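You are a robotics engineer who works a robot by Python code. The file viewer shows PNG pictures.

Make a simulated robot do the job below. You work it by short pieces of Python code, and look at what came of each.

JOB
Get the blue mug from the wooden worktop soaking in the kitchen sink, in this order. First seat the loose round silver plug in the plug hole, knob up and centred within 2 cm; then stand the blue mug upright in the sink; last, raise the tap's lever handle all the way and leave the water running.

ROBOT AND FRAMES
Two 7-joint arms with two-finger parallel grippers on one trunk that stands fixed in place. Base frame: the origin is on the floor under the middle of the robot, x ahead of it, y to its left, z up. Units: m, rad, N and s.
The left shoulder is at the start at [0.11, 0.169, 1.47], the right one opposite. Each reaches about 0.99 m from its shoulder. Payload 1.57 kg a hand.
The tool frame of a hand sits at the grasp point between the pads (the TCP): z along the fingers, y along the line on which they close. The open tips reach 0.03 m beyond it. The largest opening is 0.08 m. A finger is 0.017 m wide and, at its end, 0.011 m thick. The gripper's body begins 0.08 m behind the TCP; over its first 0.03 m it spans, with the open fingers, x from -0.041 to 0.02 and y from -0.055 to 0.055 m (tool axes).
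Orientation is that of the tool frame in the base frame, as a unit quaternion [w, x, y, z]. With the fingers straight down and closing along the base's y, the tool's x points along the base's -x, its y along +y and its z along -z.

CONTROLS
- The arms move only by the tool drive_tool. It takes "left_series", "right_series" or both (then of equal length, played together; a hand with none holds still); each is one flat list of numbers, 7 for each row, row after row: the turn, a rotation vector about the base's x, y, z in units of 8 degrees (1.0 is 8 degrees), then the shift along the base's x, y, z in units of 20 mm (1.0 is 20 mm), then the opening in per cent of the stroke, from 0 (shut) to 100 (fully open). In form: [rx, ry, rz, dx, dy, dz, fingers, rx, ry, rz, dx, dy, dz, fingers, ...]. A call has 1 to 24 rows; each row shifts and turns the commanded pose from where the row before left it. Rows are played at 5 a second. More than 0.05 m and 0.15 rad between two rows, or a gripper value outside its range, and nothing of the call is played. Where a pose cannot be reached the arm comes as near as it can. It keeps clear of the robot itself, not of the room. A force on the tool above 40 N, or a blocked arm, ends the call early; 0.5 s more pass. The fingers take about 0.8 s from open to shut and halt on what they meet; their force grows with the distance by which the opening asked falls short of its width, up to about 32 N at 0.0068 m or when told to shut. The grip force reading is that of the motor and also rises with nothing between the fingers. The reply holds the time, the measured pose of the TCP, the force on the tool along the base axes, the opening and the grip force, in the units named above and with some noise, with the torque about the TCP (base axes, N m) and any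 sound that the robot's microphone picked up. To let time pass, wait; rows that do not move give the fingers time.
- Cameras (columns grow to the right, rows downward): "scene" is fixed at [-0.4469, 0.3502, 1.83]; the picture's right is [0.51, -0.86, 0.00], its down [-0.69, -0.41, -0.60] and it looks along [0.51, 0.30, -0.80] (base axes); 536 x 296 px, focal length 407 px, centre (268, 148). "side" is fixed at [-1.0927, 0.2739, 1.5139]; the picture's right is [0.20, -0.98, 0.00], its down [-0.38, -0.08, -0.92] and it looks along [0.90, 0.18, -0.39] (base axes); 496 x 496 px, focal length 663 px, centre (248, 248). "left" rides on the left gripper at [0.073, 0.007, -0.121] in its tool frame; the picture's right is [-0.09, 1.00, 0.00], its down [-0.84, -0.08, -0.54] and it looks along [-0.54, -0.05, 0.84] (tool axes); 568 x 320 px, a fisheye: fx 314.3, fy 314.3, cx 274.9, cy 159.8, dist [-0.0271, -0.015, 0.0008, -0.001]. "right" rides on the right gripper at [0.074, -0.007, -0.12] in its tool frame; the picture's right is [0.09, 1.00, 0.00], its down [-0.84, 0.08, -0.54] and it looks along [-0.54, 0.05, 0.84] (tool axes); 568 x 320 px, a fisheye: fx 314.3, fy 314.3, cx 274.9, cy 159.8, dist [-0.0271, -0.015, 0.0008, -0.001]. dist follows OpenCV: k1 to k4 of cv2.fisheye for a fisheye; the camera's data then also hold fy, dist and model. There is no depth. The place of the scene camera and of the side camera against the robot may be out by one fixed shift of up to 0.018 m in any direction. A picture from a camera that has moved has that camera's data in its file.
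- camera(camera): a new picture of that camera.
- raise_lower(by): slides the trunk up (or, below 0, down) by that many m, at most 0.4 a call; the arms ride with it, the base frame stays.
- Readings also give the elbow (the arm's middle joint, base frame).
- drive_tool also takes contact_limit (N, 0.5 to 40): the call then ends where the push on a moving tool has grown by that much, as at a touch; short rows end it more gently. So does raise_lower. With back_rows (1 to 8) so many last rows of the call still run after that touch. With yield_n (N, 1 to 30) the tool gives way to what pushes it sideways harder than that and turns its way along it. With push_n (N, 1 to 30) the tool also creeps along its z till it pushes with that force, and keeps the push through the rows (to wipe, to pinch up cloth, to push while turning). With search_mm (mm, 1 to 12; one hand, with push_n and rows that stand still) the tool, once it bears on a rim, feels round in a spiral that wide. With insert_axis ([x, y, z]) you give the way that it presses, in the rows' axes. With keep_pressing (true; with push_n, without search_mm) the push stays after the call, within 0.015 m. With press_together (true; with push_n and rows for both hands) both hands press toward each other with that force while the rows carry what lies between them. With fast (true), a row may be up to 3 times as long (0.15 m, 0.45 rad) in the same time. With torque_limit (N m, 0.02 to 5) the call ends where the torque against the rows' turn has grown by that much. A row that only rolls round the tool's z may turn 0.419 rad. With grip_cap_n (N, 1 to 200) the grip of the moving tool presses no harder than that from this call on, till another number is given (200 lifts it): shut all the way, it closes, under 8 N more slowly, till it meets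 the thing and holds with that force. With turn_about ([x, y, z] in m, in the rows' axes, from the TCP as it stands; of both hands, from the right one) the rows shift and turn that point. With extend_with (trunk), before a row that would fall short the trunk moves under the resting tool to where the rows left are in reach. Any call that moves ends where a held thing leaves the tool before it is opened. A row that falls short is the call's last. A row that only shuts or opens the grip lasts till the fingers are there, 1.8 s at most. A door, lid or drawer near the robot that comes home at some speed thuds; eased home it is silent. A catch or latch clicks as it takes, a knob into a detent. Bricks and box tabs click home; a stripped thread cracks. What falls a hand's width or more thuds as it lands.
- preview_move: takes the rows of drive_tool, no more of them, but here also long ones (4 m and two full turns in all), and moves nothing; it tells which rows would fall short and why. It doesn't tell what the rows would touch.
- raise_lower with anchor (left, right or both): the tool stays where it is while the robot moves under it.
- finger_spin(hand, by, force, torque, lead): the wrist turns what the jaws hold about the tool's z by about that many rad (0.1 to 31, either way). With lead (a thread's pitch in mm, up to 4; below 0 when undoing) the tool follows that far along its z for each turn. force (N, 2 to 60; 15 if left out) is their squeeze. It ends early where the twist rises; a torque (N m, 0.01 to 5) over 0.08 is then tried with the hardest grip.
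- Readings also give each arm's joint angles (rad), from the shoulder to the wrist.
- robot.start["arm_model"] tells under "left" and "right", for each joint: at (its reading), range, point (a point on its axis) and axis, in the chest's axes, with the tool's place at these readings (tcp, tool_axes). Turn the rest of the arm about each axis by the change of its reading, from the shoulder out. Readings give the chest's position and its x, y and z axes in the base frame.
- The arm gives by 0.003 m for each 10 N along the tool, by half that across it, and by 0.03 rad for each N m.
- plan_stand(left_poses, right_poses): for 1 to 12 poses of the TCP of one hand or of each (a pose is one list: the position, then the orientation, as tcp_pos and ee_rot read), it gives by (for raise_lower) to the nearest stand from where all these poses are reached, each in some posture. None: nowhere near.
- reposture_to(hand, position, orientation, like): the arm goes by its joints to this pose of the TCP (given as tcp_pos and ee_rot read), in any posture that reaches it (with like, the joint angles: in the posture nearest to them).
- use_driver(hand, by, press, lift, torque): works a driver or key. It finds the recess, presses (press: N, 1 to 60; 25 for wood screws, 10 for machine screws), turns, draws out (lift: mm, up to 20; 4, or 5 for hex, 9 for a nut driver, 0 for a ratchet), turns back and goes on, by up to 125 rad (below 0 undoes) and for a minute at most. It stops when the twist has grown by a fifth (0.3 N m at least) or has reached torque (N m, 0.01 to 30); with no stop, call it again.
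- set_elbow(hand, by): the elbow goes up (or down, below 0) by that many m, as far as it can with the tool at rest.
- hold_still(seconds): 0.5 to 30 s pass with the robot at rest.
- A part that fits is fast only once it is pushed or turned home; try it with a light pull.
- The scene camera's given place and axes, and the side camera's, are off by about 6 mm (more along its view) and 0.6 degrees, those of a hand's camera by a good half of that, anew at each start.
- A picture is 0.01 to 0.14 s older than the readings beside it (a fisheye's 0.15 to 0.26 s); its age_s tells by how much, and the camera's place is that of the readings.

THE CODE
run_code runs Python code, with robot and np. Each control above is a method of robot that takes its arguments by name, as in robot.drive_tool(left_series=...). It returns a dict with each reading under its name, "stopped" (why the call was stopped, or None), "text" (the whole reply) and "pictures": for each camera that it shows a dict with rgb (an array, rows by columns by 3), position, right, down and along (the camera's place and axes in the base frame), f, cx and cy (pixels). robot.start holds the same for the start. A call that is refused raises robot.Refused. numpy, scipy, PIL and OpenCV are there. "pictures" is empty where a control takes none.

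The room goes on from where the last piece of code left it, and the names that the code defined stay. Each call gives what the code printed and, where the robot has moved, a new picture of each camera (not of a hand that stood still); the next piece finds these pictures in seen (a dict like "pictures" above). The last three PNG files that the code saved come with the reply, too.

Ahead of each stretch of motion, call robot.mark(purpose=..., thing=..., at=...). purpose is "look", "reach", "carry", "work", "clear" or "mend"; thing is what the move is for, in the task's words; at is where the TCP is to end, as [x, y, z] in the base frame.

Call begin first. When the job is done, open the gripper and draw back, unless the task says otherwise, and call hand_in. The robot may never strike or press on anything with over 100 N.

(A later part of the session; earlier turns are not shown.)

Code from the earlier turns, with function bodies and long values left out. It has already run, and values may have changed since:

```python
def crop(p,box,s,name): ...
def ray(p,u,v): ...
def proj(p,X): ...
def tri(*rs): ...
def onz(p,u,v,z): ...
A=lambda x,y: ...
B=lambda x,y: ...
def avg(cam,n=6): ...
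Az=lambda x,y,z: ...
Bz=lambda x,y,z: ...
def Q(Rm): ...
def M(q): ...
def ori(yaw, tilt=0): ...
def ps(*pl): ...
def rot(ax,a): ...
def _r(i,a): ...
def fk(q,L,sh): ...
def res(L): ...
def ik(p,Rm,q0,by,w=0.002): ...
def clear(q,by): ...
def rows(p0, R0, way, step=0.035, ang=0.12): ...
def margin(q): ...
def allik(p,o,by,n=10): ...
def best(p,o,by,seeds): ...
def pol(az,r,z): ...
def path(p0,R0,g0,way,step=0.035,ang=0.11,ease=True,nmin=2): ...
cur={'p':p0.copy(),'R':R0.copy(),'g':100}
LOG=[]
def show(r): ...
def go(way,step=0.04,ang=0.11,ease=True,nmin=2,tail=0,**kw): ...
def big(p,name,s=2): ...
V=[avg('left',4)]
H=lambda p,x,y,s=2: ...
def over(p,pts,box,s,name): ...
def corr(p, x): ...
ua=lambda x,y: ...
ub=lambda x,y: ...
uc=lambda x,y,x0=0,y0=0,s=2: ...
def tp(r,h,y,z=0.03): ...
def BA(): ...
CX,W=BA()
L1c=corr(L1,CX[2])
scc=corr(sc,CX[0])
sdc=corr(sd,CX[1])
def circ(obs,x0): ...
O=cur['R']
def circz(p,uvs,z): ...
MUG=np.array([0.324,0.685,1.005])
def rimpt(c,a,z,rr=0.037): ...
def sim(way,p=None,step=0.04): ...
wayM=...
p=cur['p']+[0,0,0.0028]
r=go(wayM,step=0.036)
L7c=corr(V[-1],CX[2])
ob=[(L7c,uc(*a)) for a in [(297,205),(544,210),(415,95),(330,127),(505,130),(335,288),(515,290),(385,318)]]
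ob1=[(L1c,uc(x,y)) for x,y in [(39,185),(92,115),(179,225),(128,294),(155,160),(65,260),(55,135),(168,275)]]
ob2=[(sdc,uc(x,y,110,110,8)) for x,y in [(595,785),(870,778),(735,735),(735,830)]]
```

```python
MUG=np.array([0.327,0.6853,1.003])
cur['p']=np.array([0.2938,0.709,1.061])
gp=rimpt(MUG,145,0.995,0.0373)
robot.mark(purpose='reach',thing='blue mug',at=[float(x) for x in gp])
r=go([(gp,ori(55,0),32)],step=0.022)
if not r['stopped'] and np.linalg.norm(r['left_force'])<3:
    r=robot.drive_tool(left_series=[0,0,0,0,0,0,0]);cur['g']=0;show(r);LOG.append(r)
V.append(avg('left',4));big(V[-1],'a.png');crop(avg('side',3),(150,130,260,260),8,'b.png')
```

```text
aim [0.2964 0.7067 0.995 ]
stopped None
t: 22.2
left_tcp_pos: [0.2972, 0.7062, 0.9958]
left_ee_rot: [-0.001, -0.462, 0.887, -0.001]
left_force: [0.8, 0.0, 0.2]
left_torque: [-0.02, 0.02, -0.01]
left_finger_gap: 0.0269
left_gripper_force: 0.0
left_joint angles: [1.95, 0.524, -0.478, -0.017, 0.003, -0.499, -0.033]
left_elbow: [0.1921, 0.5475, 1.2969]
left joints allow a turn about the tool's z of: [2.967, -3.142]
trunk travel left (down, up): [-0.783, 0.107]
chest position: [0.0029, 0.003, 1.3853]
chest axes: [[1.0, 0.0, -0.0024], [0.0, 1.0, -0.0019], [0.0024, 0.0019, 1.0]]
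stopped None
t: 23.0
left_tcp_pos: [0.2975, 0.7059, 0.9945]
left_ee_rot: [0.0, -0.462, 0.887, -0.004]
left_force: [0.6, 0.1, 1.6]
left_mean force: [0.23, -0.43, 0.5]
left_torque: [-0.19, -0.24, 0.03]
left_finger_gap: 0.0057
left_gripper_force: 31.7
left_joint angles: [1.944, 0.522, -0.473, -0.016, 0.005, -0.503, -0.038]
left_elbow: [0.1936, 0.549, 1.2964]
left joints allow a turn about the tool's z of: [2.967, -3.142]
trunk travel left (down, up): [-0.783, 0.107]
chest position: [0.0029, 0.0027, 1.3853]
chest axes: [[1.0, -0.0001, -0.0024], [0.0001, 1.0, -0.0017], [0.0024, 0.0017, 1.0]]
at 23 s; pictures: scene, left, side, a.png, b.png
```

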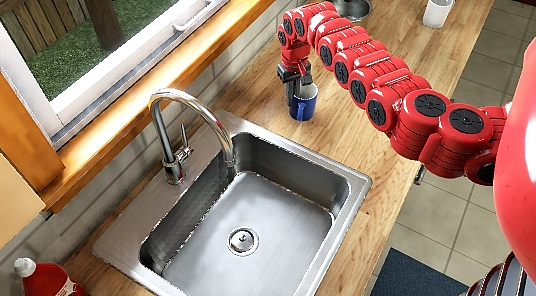

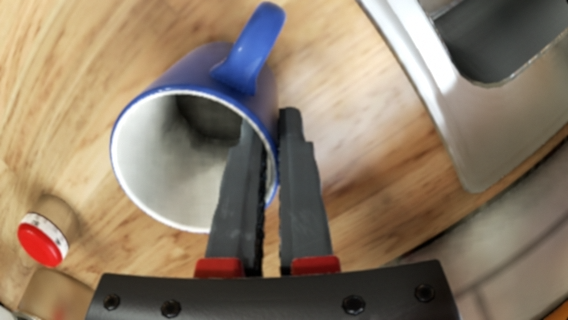

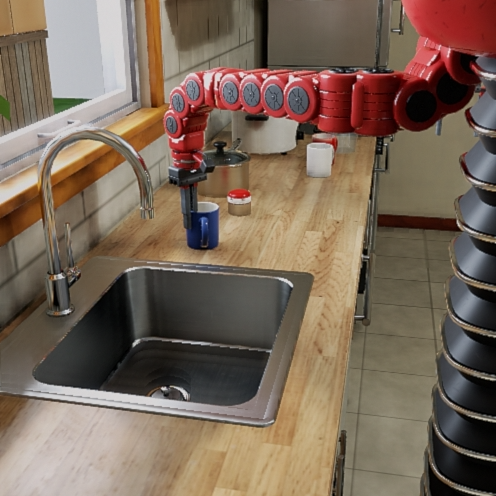

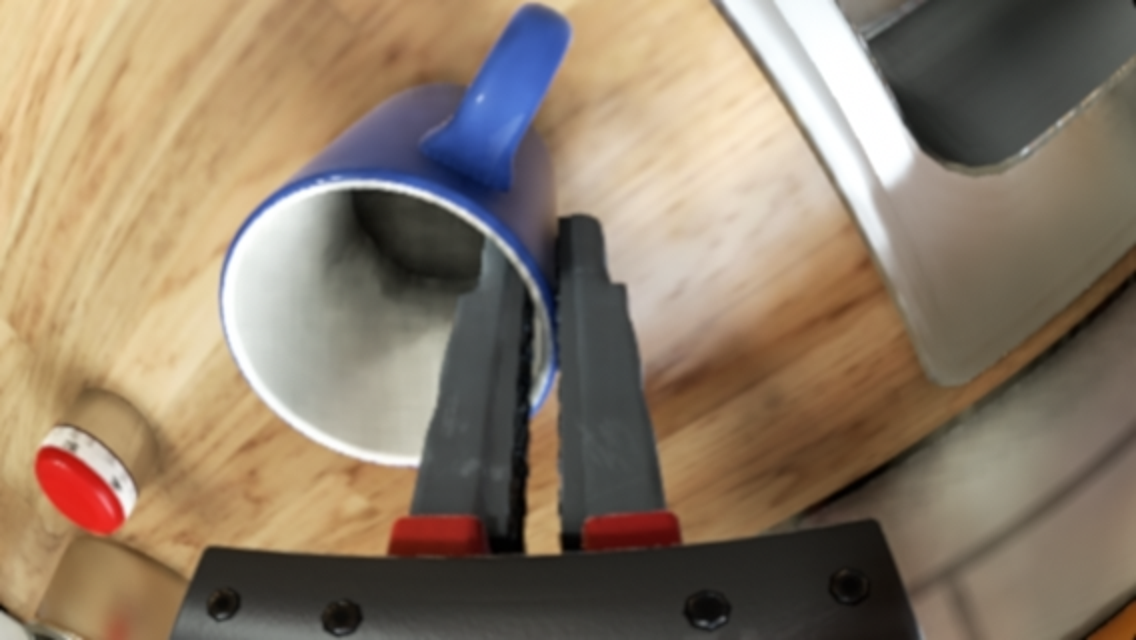

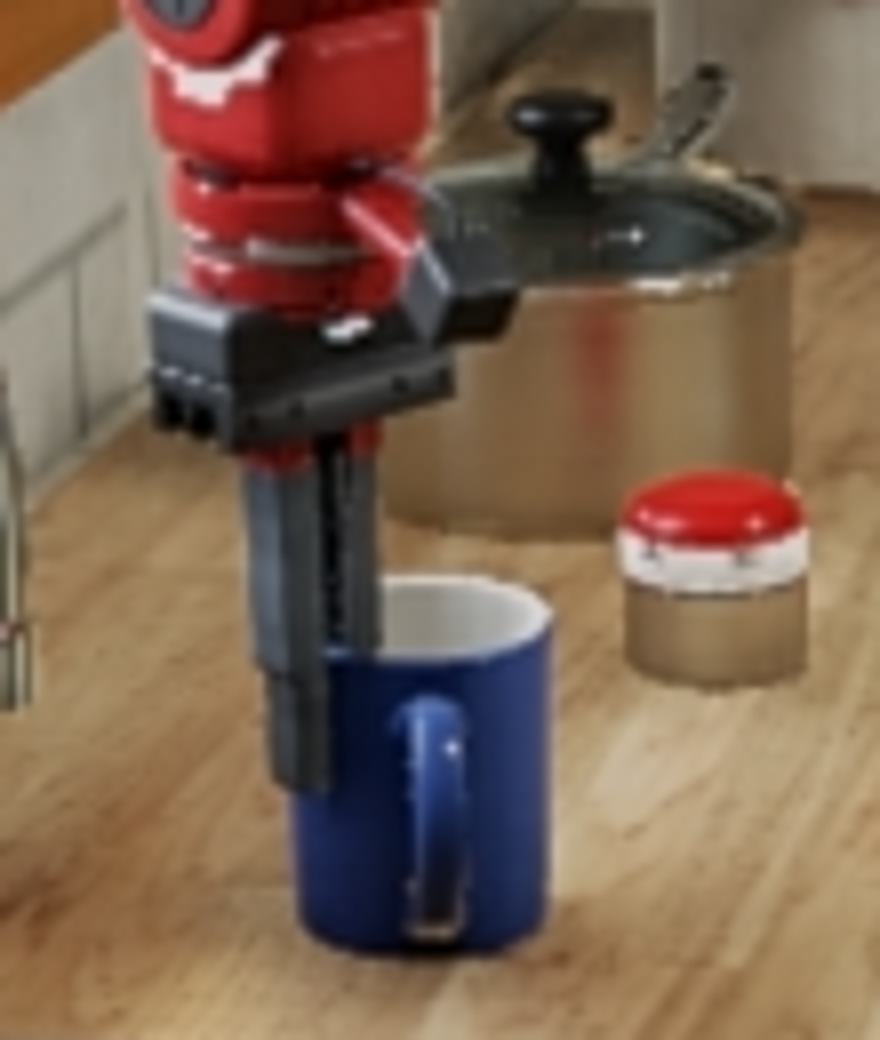

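```python
wayS=[([0.288,0.709,1.03],ori(56,0),0),([0.19,0.722,1.052],ori(68,0),0),([0.088,0.718,1.036],ori(80,0),0),([0.063,0.705,0.97],ori(85,0),0),([0.051,0.68,0.885],ori(85,0),0),([0.045,0.67,0.84],ori(85,0),0)]
sim(wayS,step=0.028)
robot.mark(purpose='carry',thing='blue mug',at=[0.045,0.67,0.822])
r=go(wayS,step=0.028)
V.append(avg('left',4));big(V[-1],'a.png');crop(avg('side',3),(110,240,270,420),6,'b.png')
```

```text
[0.295 0.707 1.011] [ 1.93  0.53 -0.47 -0.01  0.01 -0.52 -0.04] 0.0 0.294 0.281
[0.287 0.709 1.031] [ 1.98  0.53 -0.48  0.01  0.03 -0.54 -0.02] 0.0 0.291 0.29
[0.268 0.713 1.04 ] [ 2.03  0.54 -0.5   0.01  0.03 -0.55 -0.01] 0.0 0.281 0.296
[0.241 0.717 1.047] [ 2.1   0.54 -0.51  0.02  0.04 -0.56  0.01] 0.0 0.265 0.303
[0.21  0.721 1.051] [ 2.18  0.54 -0.53  0.02  0.04 -0.56  0.02] 0.0 0.246 0.308
[0.182 0.722 1.052] [ 2.26  0.54 -0.54  0.02  0.04 -0.56  0.04] 0.0 0.229 0.309
[0.153 0.721 1.05 ] [ 2.33  0.54 -0.56  0.02  0.04 -0.56  0.05] 0.0 0.205 0.308
[0.123 0.72  1.046] [ 2.4   0.54 -0.57  0.02  0.04 -0.56  0.06] 0.0 0.176 0.305
[0.099 0.719 1.04 ] [ 2.45  0.54 -0.58  0.01  0.04 -0.55  0.07] 0.0 0.152 0.302
[0.083 0.717 1.032] [ 2.46  0.58 -0.57 -0.04  0.17 -0.5   0.08] 0.0 0.137 0.297
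[0.073 0.713 1.009] [ 2.46  0.59 -0.57 -0.07  0.18 -0.46  0.09] 0.0 0.125 0.285
[0.065 0.707 0.979] [ 2.45  0.58 -0.56 -0.09  0.16 -0.42  0.09] 0.0 0.117 0.272
[0.06  0.701 0.954] [ 2.44  0.57 -0.55 -0.11  0.13 -0.4   0.08] 0.0 0.111 0.262
[0.056 0.693 0.929] [ 2.43  0.56 -0.54 -0.13  0.1  -0.37  0.08] 0.0 0.108 0.253
[0.053 0.685 0.904] [ 2.41  0.55 -0.52 -0.15  0.07 -0.34  0.07] 0.0 0.105 0.245
[0.05  0.678 0.878] [ 2.38  0.53 -0.49 -0.16  0.01 -0.32  0.07] 0.0 0.103 0.238
[0.047 0.673 0.853] [ 2.35  0.51 -0.45 -0.16 -0.05 -0.3   0.06] 0.0 0.101 0.233
[0.045 0.67  0.84 ] [ 2.33  0.49 -0.43 -0.16 -0.09 -0.3   0.06] 0.0 0.099 0.23
18 every row is in reach
aim [0.045 0.67  0.84 ]
stopped None
t: 27.2
left_tcp_pos: [0.043, 0.6678, 0.8385]
left_ee_rot: [-0.002, -0.675, 0.738, 0.002]
left_force: [0.1, -0.1, -2.7]
left_torque: [0.02, 0.12, -0.03]
left_finger_gap: 0.0056
left_gripper_force: 32.1
left_joint angles: [2.176, 0.529, -0.346, -0.211, 0.01, -0.244, -0.016]
left_elbow: [0.0353, 0.5487, 1.2414]
left joints allow a turn about the tool's z of: [2.967, -3.491]
trunk travel left (down, up): [-0.783, 0.107]
chest position: [0.0023, 0.0029, 1.3879]
chest axes: [[1.0, 0.0001, -0.0018], [-0.0001, 1.0, -0.0021], [0.0018, 0.0021, 1.0]]
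at 27 s; pictures: scene, left, side, a.png, b.png
```

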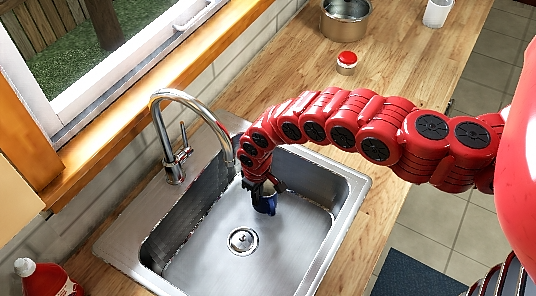

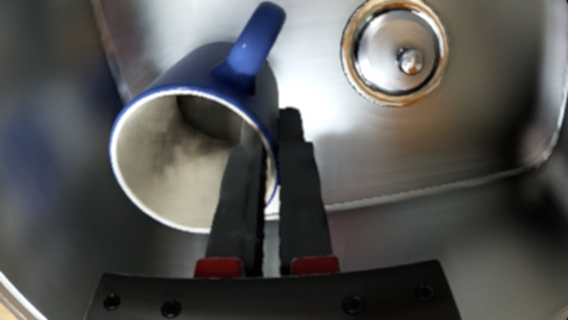

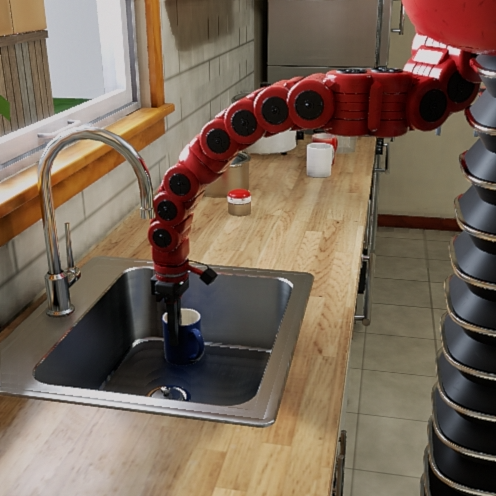

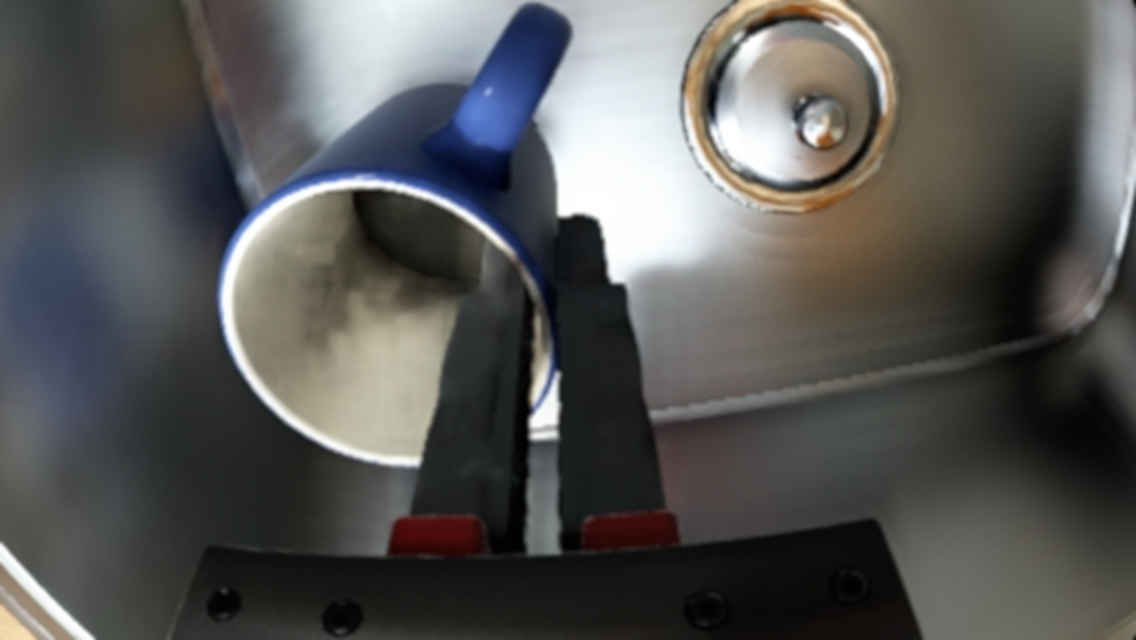

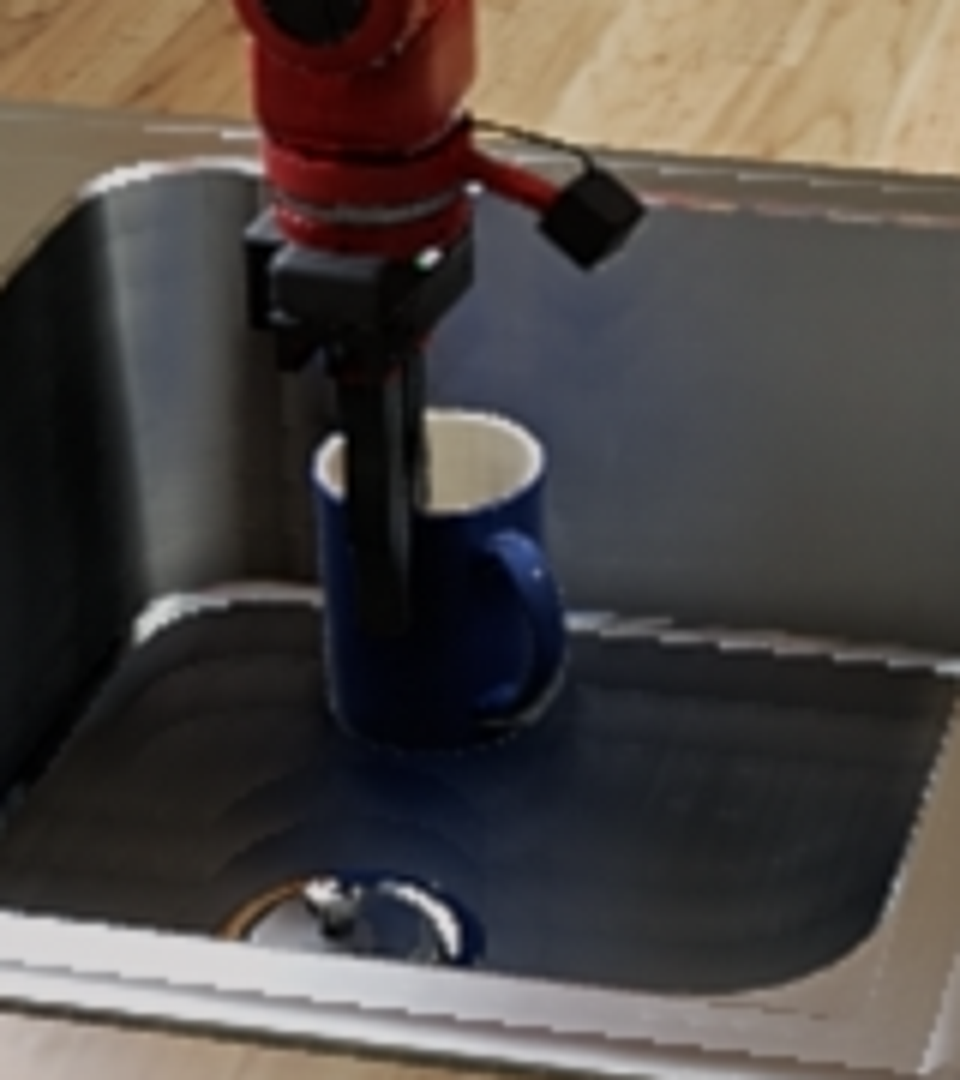

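```python
robot.mark(purpose='carry',thing='blue mug',at=[0.045,0.67,0.822])
O=cur['R']
r=go([(cur['p']+[0,0,-0.033],O,0)],step=0.003,ease=False,contact_limit=4)
cur['R']=O
V.append(avg('left',4));big(V[-1],'a.png');crop(avg('side',3),(110,240,270,420),6,'b.png')
```

```text
aim [0.045 0.67  0.807]
stopped stopped in row 7 (left hand): the force on the tool changed by as much as was asked; the commanded pose now lies on the row's line, as far along as the tool got
t: 29.2
left_tcp_pos: [0.0443, 0.6691, 0.8258]
left_ee_rot: [-0.001, -0.674, 0.739, 0.002]
left_force: [-0.2, 1.1, -1.0]
left_torque: [0.06, -0.03, 0.03]
left_finger_gap: 0.0056
left_gripper_force: 32.4
left_joint angles: [2.152, 0.511, -0.318, -0.201, -0.033, -0.246, -0.012]
left_elbow: [0.0336, 0.5516, 1.228]
left joints allow a turn about the tool's z of: [2.967, -3.491]
trunk travel left (down, up): [-0.784, 0.106]
chest position: [0.0025, 0.0032, 1.3878]
chest axes: [[1.0, 0.0, -0.0019], [0.0, 1.0, -0.0023], [0.0019, 0.0023, 1.0]]
stopped in row 7 (left hand): the force on the tool changed by as much as was asked; the commanded pose now lies on the row's line, as far along as the tool got
at 29 s; pictures: scene, left, side, a.png, b.png
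```

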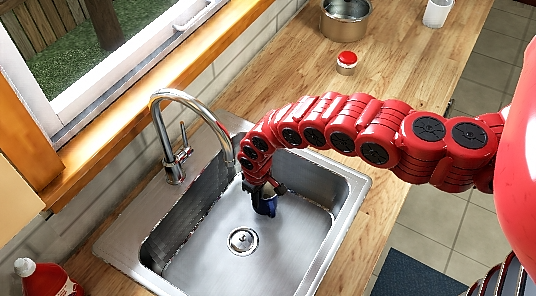

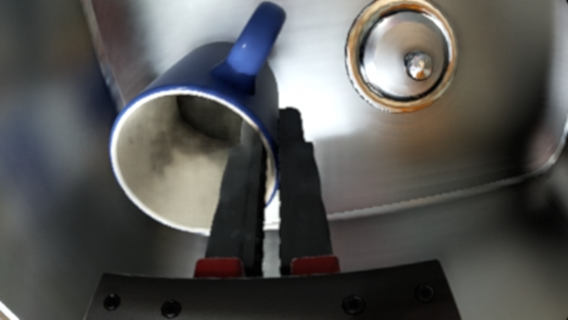

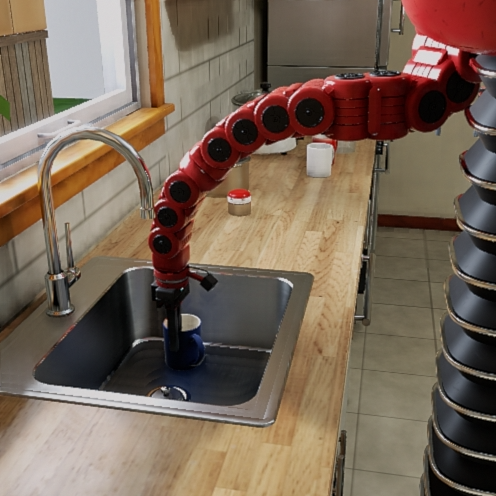

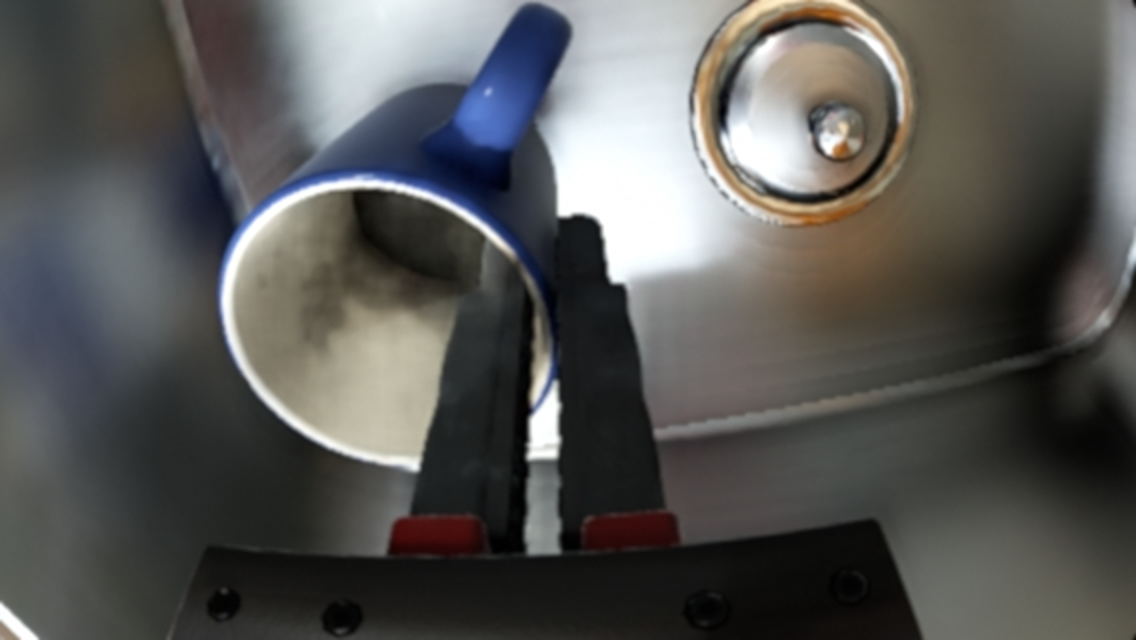

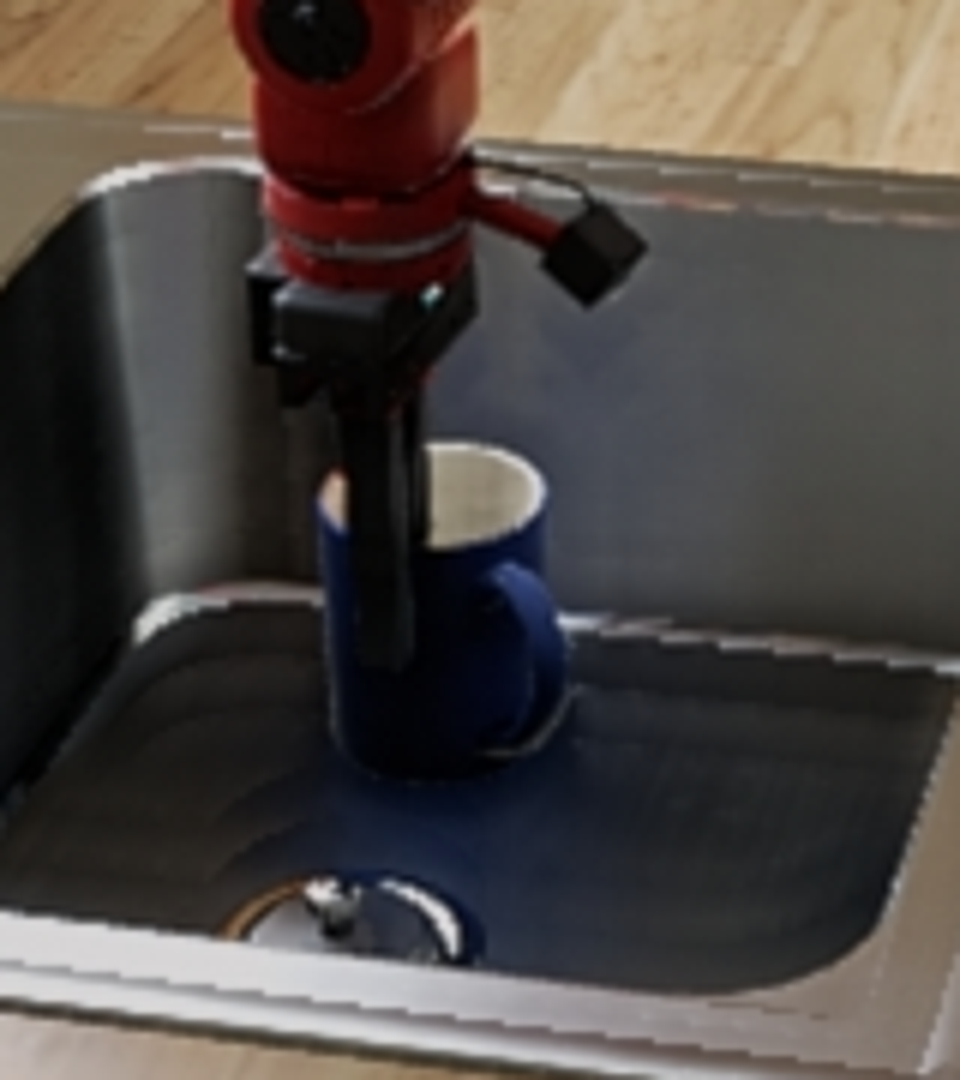

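```python
lb,lt=W['leverbase'],W['levertop'];la=(lt-lb)/np.linalg.norm(lt-lb)
def levori(yaw,tilt):
    z=ori(yaw,tilt)[:,2];y=np.cross(la,z);y/=np.linalg.norm(y);return np.stack([np.cross(y,z),y,z],1)
OL=levori(103,60);print(OL,la)
GP=lt-0.02*la;TG=GP-0.012*OL[:,2];print(GP,TG)
wayL=[([0.047,0.671,0.885],ori(85,0),38),([0.066,0.705,0.955],ori(88,14),40),([0.058,0.765,1.035],ori(96,38),42),(TG-0.05*OL[:,2],OL,45)]
cur['g']=38
sim(wayL,step=0.035)
cur['g']=0
PIV=np.array([-0.003,0.863,0.96])
ex=[(TG,OL,40)]+[(PIV+_r(1,a)@(TG-PIV),_r(1,a)@OL,0) for a in (0.26,0.52,0.8)]
pa=path(cur['p'],cur['R'],38,wayL,0.035)+ex
print(robot.preview_move(left_series=rows(cur['p'],cur['R'],pa))['text'])
q=np.array(LOG[-1]['left_joint angles'])
for P,O_,g in pa: 
    q,e=ik(P,O_,q,0)
    if P[1]>0.84: print(P,q.round(2),e,*clear(q,0))
```

```text
[[ 0.0219 -0.9806 -0.1948]
 [-0.5059 -0.1789  0.8438]
 [-0.8623  0.0801 -0.5   ]] [0.0795 0.0104 0.9968]
[0.013  0.8636 1.0463] [0.0154 0.8534 1.0523]
[0.045 0.669 0.843] [ 2.17  0.53 -0.34 -0.21  0.03 -0.25 -0.02] 0.0 0.1 0.229
[0.046 0.671 0.877] [ 2.21  0.58 -0.4  -0.24  0.17 -0.25 -0.05] 0.0 0.102 0.231
[0.052 0.677 0.909] [ 2.27  0.62 -0.49 -0.25  0.37 -0.24 -0.09] 0.0 0.107 0.237
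[0.063 0.694 0.939] [ 2.45  0.65 -0.63 -0.21  0.46 -0.25  0.  ] 0.0072 0.115 0.258
[0.066 0.71  0.964] [ 2.46  0.65 -0.63 -0.19  0.42 -0.25  0.07] 0.0224 0.117 0.285
[0.065 0.725 0.986] [ 2.46  0.65 -0.63 -0.18  0.34 -0.25  0.18] 0.0344 0.123 0.31
[0.063 0.74  1.006] [ 2.46  0.65 -0.63 -0.16  0.27 -0.25  0.29] 0.0444 0.128 0.333
[0.06  0.754 1.023] [ 2.46  0.65 -0.63 -0.15  0.19 -0.24  0.38] 0.0528 0.13 0.355
[0.057 0.768 1.038] [ 2.46  0.65 -0.63 -0.15  0.12 -0.22  0.46] 0.06 0.122 0.373
[0.051 0.781 1.051] [ 2.46  0.65 -0.63 -0.15  0.02 -0.2   0.55] 0.0661 0.108 0.386
[0.042 0.793 1.063] [ 2.45  0.65 -0.63 -0.17 -0.19 -0.16  0.75] 0.0706 0.092 0.39
[0.031 0.805 1.073] [ 2.31  0.65 -0.63 -0.25 -1.55 -0.14  2.21] 0.0704 0.083 0.333
[0.025 0.811 1.077] [ 2.26  0.65 -0.63 -0.3  -1.95 -0.19  2.67] 0.0653 0.077 0.302
13 left hand would fall short: row 4, 5, 6, 7, 8, 9, 10, 11, 12, 13 (row 4: joint 1, 2, 3 at its end (1 is at the shoulder); short by 0.012 m and 0.052 rad; another posture of the arm reaches the last pose; with extend_with the robot looks for a place from which the rows are in reach)
left hand would fall short: row 4, 5, 6, 7, 8, 9, 10, 11, 12, 13, 14, 15, 16, 17 (row 4: joint 1, 2, 3 at its end (1 is at the shoulder); short by 0.012 m and 0.052 rad; another posture of the arm reaches the last pose; with extend_with the robot looks for a place from which the rows are in reach)
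[0.0154 0.8534 1.0523] [ 2.37  0.65 -0.63 -0.26 -1.99 -0.13  2.6 ] 0.018329878385903563 0.067 0.326
[0.0385 0.8534 1.0444] [ 2.21  0.65 -0.63 -0.29 -1.78 -0.2   2.31] 0.005363397560360129 0.092 0.307
[0.0588 0.8534 1.0309] [ 2.03  0.6  -0.53 -0.3  -1.8  -0.28  2.06] 1.6411310737207388e-05 0.113 0.281
[0.076  0.8534 1.0111] [ 1.88  0.52 -0.41 -0.26 -1.94 -0.37  1.74] 1.7736092022626696e-05 0.13 0.244
at 29 s; pictures: scene, side
```

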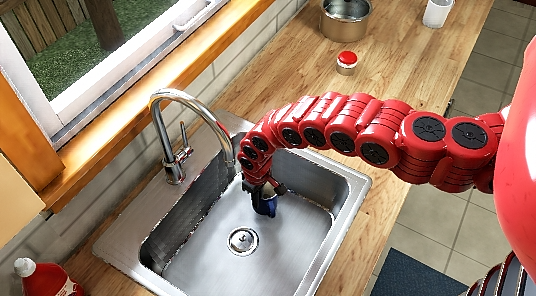

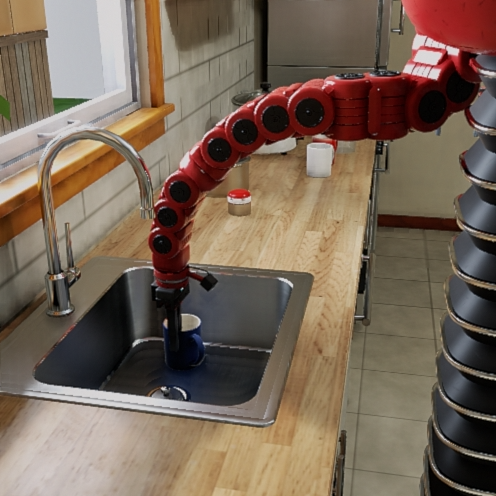

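```python
def xline(r1,r2):
    (o1,d1),(o2,d2)=r1,r2;t=np.linalg.solve(np.c_[d1[1:],-d2[1:]],(o2-o1)[1:]);return (o1+t[0]*d1)[1:]
print('sill',xline(ray(scc,*ua(470,5)),ray(sdc,*ub(20,420))),xline(ray(scc,*ua(10,385)),ray(sdc,*ub(690,8))))
OL=levori(110,38);print(OL)
GP=lt-0.02*la;TG=GP-0.015*OL[:,2];print(GP,TG)
wayL=[([0.047,0.672,0.882],ori(85,0),38),([0.068,0.735,0.96],ori(88,7),40),([0.062,0.79,1.055],ori(98,22),42),(TG-0.055*OL[:,2],OL,42)]
cur['g']=38
sim(wayL,step=0.035)
cur['g']=0
ex=[(TG,OL,40)]+[(PIV+_r(1,a)@(TG-PIV),_r(1,a)@OL,0) for a in (0.13,0.26,0.39,0.52,0.65,0.8)]
pa=path(cur['p'],cur['R'],38,wayL,0.035)+ex
print(robot.preview_move(left_series=rows(cur['p'],cur['R'],pa))['text'])
q=np.array(LOG[-1]['left_joint angles'])
for P,O_,g in pa: 
    q,e=ik(P,O_,q,0)
    if P[1]>0.84: print(P,q.round(2),round(e,4),*clear(q,0))
```

```text
sill [0.8603 1.1558] [0.9187 1.1158]
[[ 0.1456 -0.9667 -0.2106]
 [-0.7785 -0.2433  0.5785]
 [-0.6105  0.0797 -0.788 ]]
[0.013  0.8636 1.0463] [0.0162 0.8549 1.0581]
[0.045 0.669 0.843] [ 2.17  0.53 -0.34 -0.21  0.03 -0.25 -0.02] 0.0 0.1 0.229
[0.047 0.671 0.876] [ 2.2   0.58 -0.4  -0.23  0.16 -0.25 -0.05] 0.0 0.102 0.231
[0.052 0.681 0.904] [ 2.22  0.6  -0.43 -0.24  0.26 -0.26 -0.06] 0.0 0.106 0.241
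[0.061 0.704 0.928] [ 2.2   0.62 -0.43 -0.23  0.28 -0.27 -0.03] 0.0 0.114 0.264
[0.068 0.729 0.952] [ 2.19  0.63 -0.43 -0.22  0.3  -0.28 -0.  ] 0.0 0.121 0.29
[0.068 0.748 0.981] [ 2.25  0.65 -0.48 -0.2   0.34 -0.28  0.06] 0.0 0.122 0.313
[0.066 0.765 1.012] [ 2.42  0.65 -0.58 -0.14  0.3  -0.31  0.22] 0.0 0.123 0.337
[0.064 0.781 1.041] [ 2.46  0.65 -0.6  -0.11  0.24 -0.33  0.34] 0.0051 0.128 0.363
[0.06  0.795 1.063] [ 2.46  0.65 -0.6  -0.1   0.18 -0.33  0.43] 0.0116 0.129 0.388
[0.05  0.808 1.081] [ 2.46  0.65 -0.6  -0.09  0.08 -0.33  0.52] 0.0171 0.114 0.399
[0.036 0.818 1.096] [ 2.46  0.65 -0.61 -0.08 -0.05 -0.32  0.63] 0.0222 0.097 0.399
[0.028 0.823 1.101] [ 2.46  0.65 -0.62 -0.08 -0.12 -0.32  0.69] 0.0246 0.087 0.399
12 left hand would fall short: row 8, 9, 10, 11, 12 (row 8: joint 1, 2, 3 at its end (1 is at the shoulder); short by 0.019 m and 0.07 rad; another posture of the arm reaches the last pose; with extend_with the robot looks for a place from which the rows are in reach)
left hand would fall short: row 8, 9, 10, 11, 12, 13 (row 8: joint 1, 2, 3 at its end (1 is at the shoulder); short by 0.019 m and 0.07 rad; another posture of the arm reaches the last pose; with extend_with the robot looks for a place from which the rows are in reach)
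[0.0162 0.8549 1.0581] [ 2.42  0.62 -0.58 -0.13 -0.22 -0.22  0.71] 0.0 0.07 0.396
[0.0287 0.8549 1.0548] [ 2.34  0.62 -0.57 -0.14 -0.44 -0.24  0.87] 0.0 0.082 0.395
[0.0408 0.8549 1.0499] [ 2.26  0.59 -0.56 -0.13 -0.66 -0.28  0.97] 0.0 0.095 0.392
[0.052  0.8549 1.0434] [ 2.17  0.56 -0.53 -0.12 -0.87 -0.32  1.02] 0.0 0.105 0.38
[0.0624 0.8549 1.0356] [ 2.05  0.53 -0.48 -0.11 -1.07 -0.36  1.03] 0.0 0.116 0.358
[0.0716 0.8549 1.0265] [ 1.91  0.49 -0.41 -0.09 -1.24 -0.39  1.02] 0.0 0.125 0.332
[0.0807 0.8549 1.0146] [ 1.67  0.44 -0.27 -0.06 -1.4  -0.41  0.96] 0.0 0.134 0.296
at 29 s; pictures: scene, side
```

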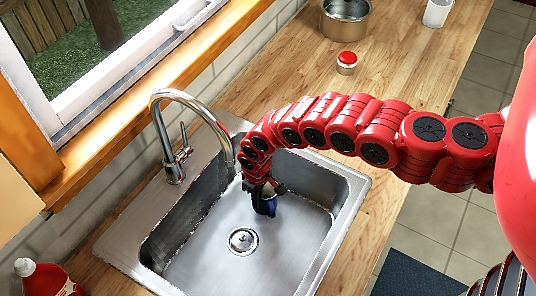

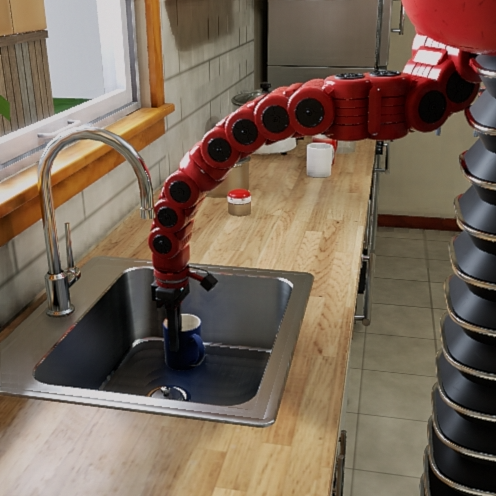

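```python
print('top',xline(ray(scc,*ua(0,355)),ray(sdc,*ub(0,385))),'bottom',xline(ray(scc,*ua(470,10)),ray(sdc,*ub(400,187))))
pts=[[x,y,z] for x in np.linspace(-0.2,0.7,19) for y,z in [(0.90,1.13),(0.90,1.15)]]
over(scc,pts,(0,0,300,230),4,'a.png');over(sdc,pts,(0,80,200,260),5,'b.png');over(L1c,pts,(0,0,568,320),2,'c.png')
OL=levori(110,35)
GP=lt-0.02*la;TG=GP-0.015*OL[:,2];print(GP,TG)
wayL=[([0.047,0.672,0.882],ori(85,0),38),([0.067,0.735,0.96],ori(88,6),40),([0.055,0.782,1.03],ori(99,17),42),([0.03,0.818,1.066],levori(110,27),42)]
cur['g']=38
sim(wayL,step=0.035)
cur['g']=0
ex=[(TG,OL,40)]+[(PIV+_r(1,a)@(TG-PIV),_r(1,a)@OL,0) for a in (0.13,0.26,0.39,0.52,0.65,0.8)]
pa=path(cur['p'],cur['R'],38,wayL,0.035)+ex
print(robot.preview_move(left_series=rows(cur['p'],cur['R'],pa))['text'])
for P,O_,g in (ex[0],ex[4]):
    print(np.array([P+O_@[x,y,z] for x in (-0.041,) for y in (-0.055,0.055) for z in (-0.08,-0.11,-0.14)]))
```

```text
top [0.9121 1.1434] bottom [0.859  1.1547]
[0.013  0.8636 1.0463] [0.016  0.8555 1.0585]
[0.045 0.669 0.844] [ 2.17  0.53 -0.34 -0.21  0.03 -0.25 -0.02] 0.0 0.1 0.229
[0.047 0.672 0.877] [ 2.2   0.58 -0.4  -0.23  0.17 -0.25 -0.05] 0.0 0.102 0.232
[0.052 0.682 0.905] [ 2.22  0.6  -0.43 -0.24  0.26 -0.26 -0.06] 0.0 0.106 0.242
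[0.061 0.706 0.93 ] [ 2.2   0.62 -0.43 -0.22  0.27 -0.28 -0.03] 0.0 0.114 0.266
[0.067 0.731 0.955] [ 2.18  0.62 -0.42 -0.21  0.27 -0.29  0.01] 0.0 0.12 0.293
[0.065 0.75  0.983] [ 2.19  0.65 -0.44 -0.21  0.32 -0.29  0.06] 0.0 0.121 0.316
[0.06  0.768 1.011] [ 2.36  0.65 -0.54 -0.15  0.29 -0.31  0.26] 0.0 0.12 0.339
[0.053 0.787 1.036] [ 2.44  0.65 -0.58 -0.12  0.23 -0.32  0.37] 0.0 0.119 0.365
[0.039 0.808 1.057] [ 2.46  0.65 -0.59 -0.11  0.13 -0.31  0.44] 0.0007 0.107 0.391
[0.03  0.818 1.066] [ 2.46  0.65 -0.59 -0.1   0.06 -0.31  0.48] 0.0008 0.094 0.399
10 every row is in reach
every row is in reach
[[ 0.079   0.8583  1.143 ]
 [ 0.0849  0.8421  1.1676]
 [ 0.0907  0.826   1.1921]
 [-0.0277  0.8328  1.1518]
 [-0.0218  0.8166  1.1763]
 [-0.0159  0.8005  1.2009]]
[[0.1591 0.8583 1.0781]
 [0.1764 0.8421 1.0965]
 [0.1937 0.826  1.1149]
 [0.0709 0.8328 1.1387]
 [0.0882 0.8166 1.1571]
 [0.1055 0.8005 1.1755]]
at 29 s; pictures: scene, side, a.png, b.png, c.png
```

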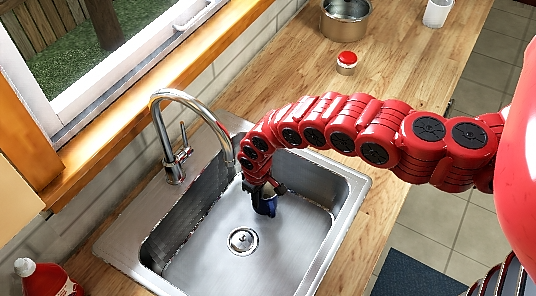

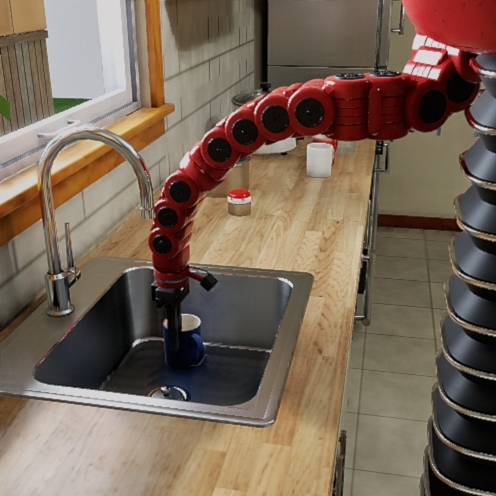

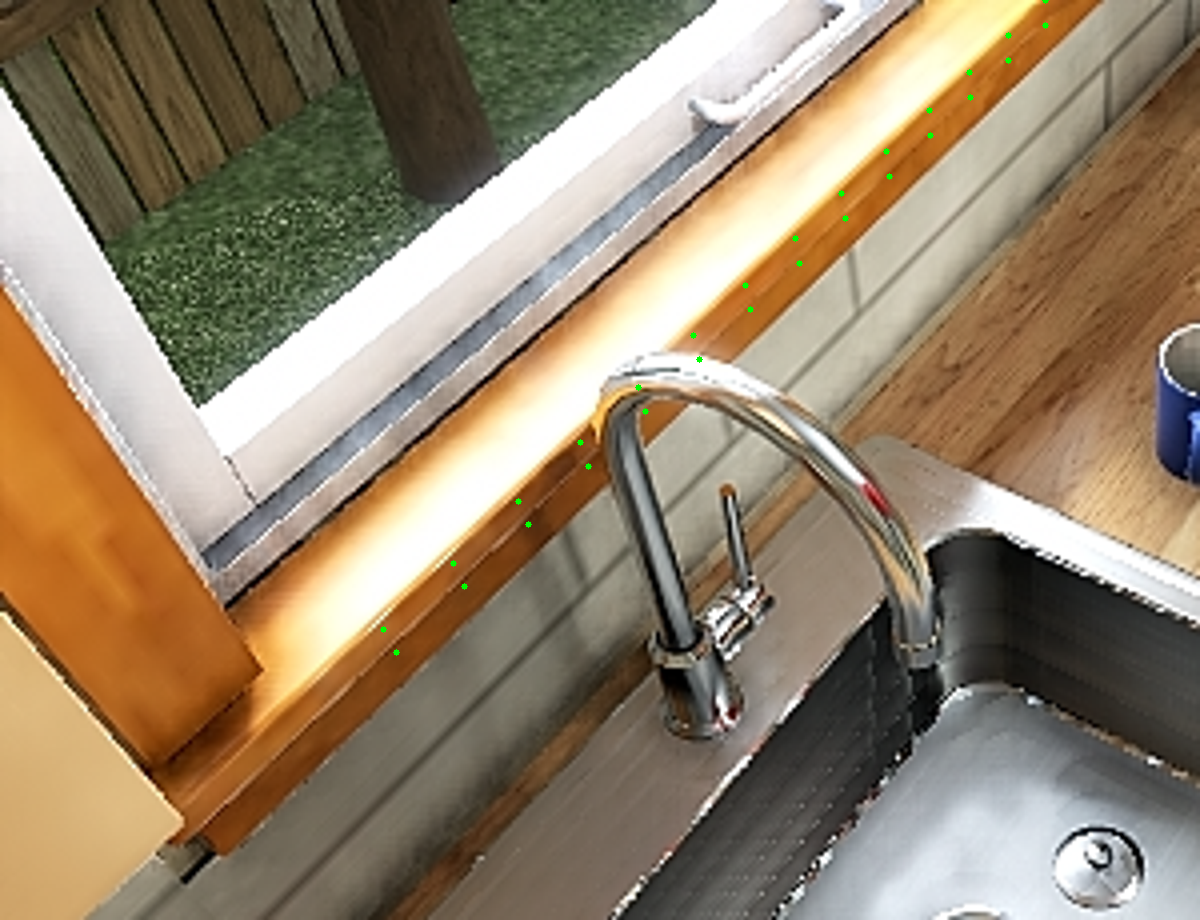

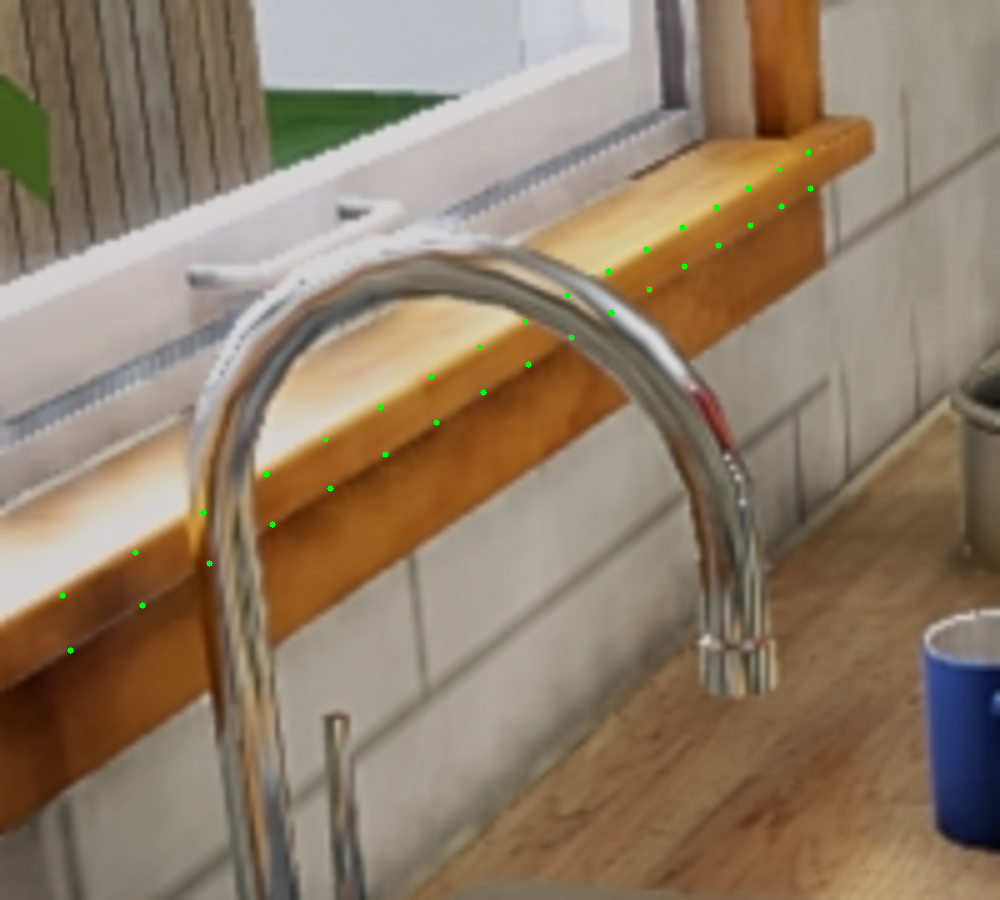

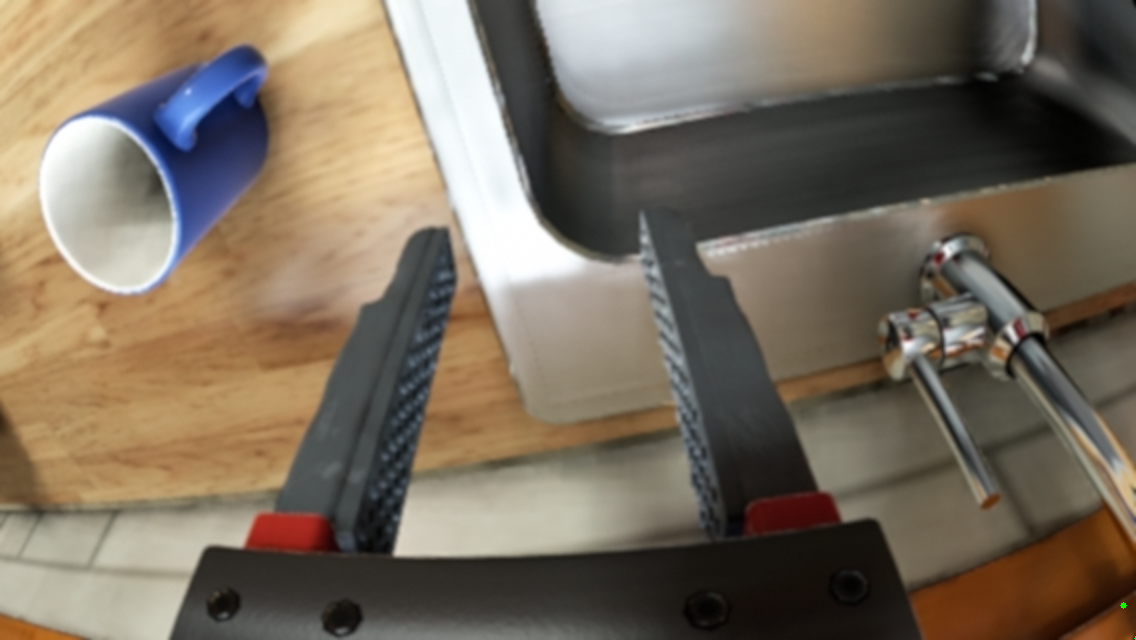

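```python
robot.mark(purpose='clear',thing='blue mug',at=[0.047,0.672,0.882])
p=cur['p']+[0,0,-0.0005]
r=robot.drive_tool(left_series=rows(cur['p'],O,[(p,O,12),(p,O,38)]));cur.update(p=p,g=38);print(r['stopped'],r['left_finger_gap'],r['left_force'])
assert r['left_finger_gap']>0.025
robot.mark(purpose='reach',thing="tap's lever handle",at=[float(x) for x in TG])
r=go(wayL,step=0.033)
V.append(avg('left',4));over(corr(V[-1],CX[2]),[lt,lb,GP,PIV],(0,0,568,320),2,'a.png');crop(avg('side',3),(20,100,240,420),4,'b.png');crop(avg('scene',3),(120,50,320,270),5,'c.png')
print(clear(np.array(r['left_joint angles']),0))
```

```text
None 0.0299 [0.3, -0.6, 0.2]
aim [0.03  0.818 1.066]
stopped None
t: 33.6
left_tcp_pos: [0.0293, 0.8196, 1.0654]
left_ee_rot: [-0.112, 0.745, -0.626, -0.204]
left_force: [0.2, 0.0, 0.4]
left_torque: [-0.04, 0.02, -0.02]
left_finger_gap: 0.0332
left_gripper_force: 0.1
left_joint angles: [2.459, 0.654, -0.597, -0.115, 0.08, -0.297, 0.48]
left_elbow: [0.0466, 0.5309, 1.356]
left joints allow a turn about the tool's z of: [3.491, -2.443]
trunk travel left (down, up): [-0.784, 0.106]
chest position: [0.0023, 0.0028, 1.3882]
chest axes: [[1.0, 0.0001, -0.0018], [-0.0001, 1.0, -0.002], [0.0018, 0.002, 1.0]]
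(np.float64(0.094), np.float64(0.399))
at 34 s; pictures: scene, left, side, a.png, b.png, c.png
```

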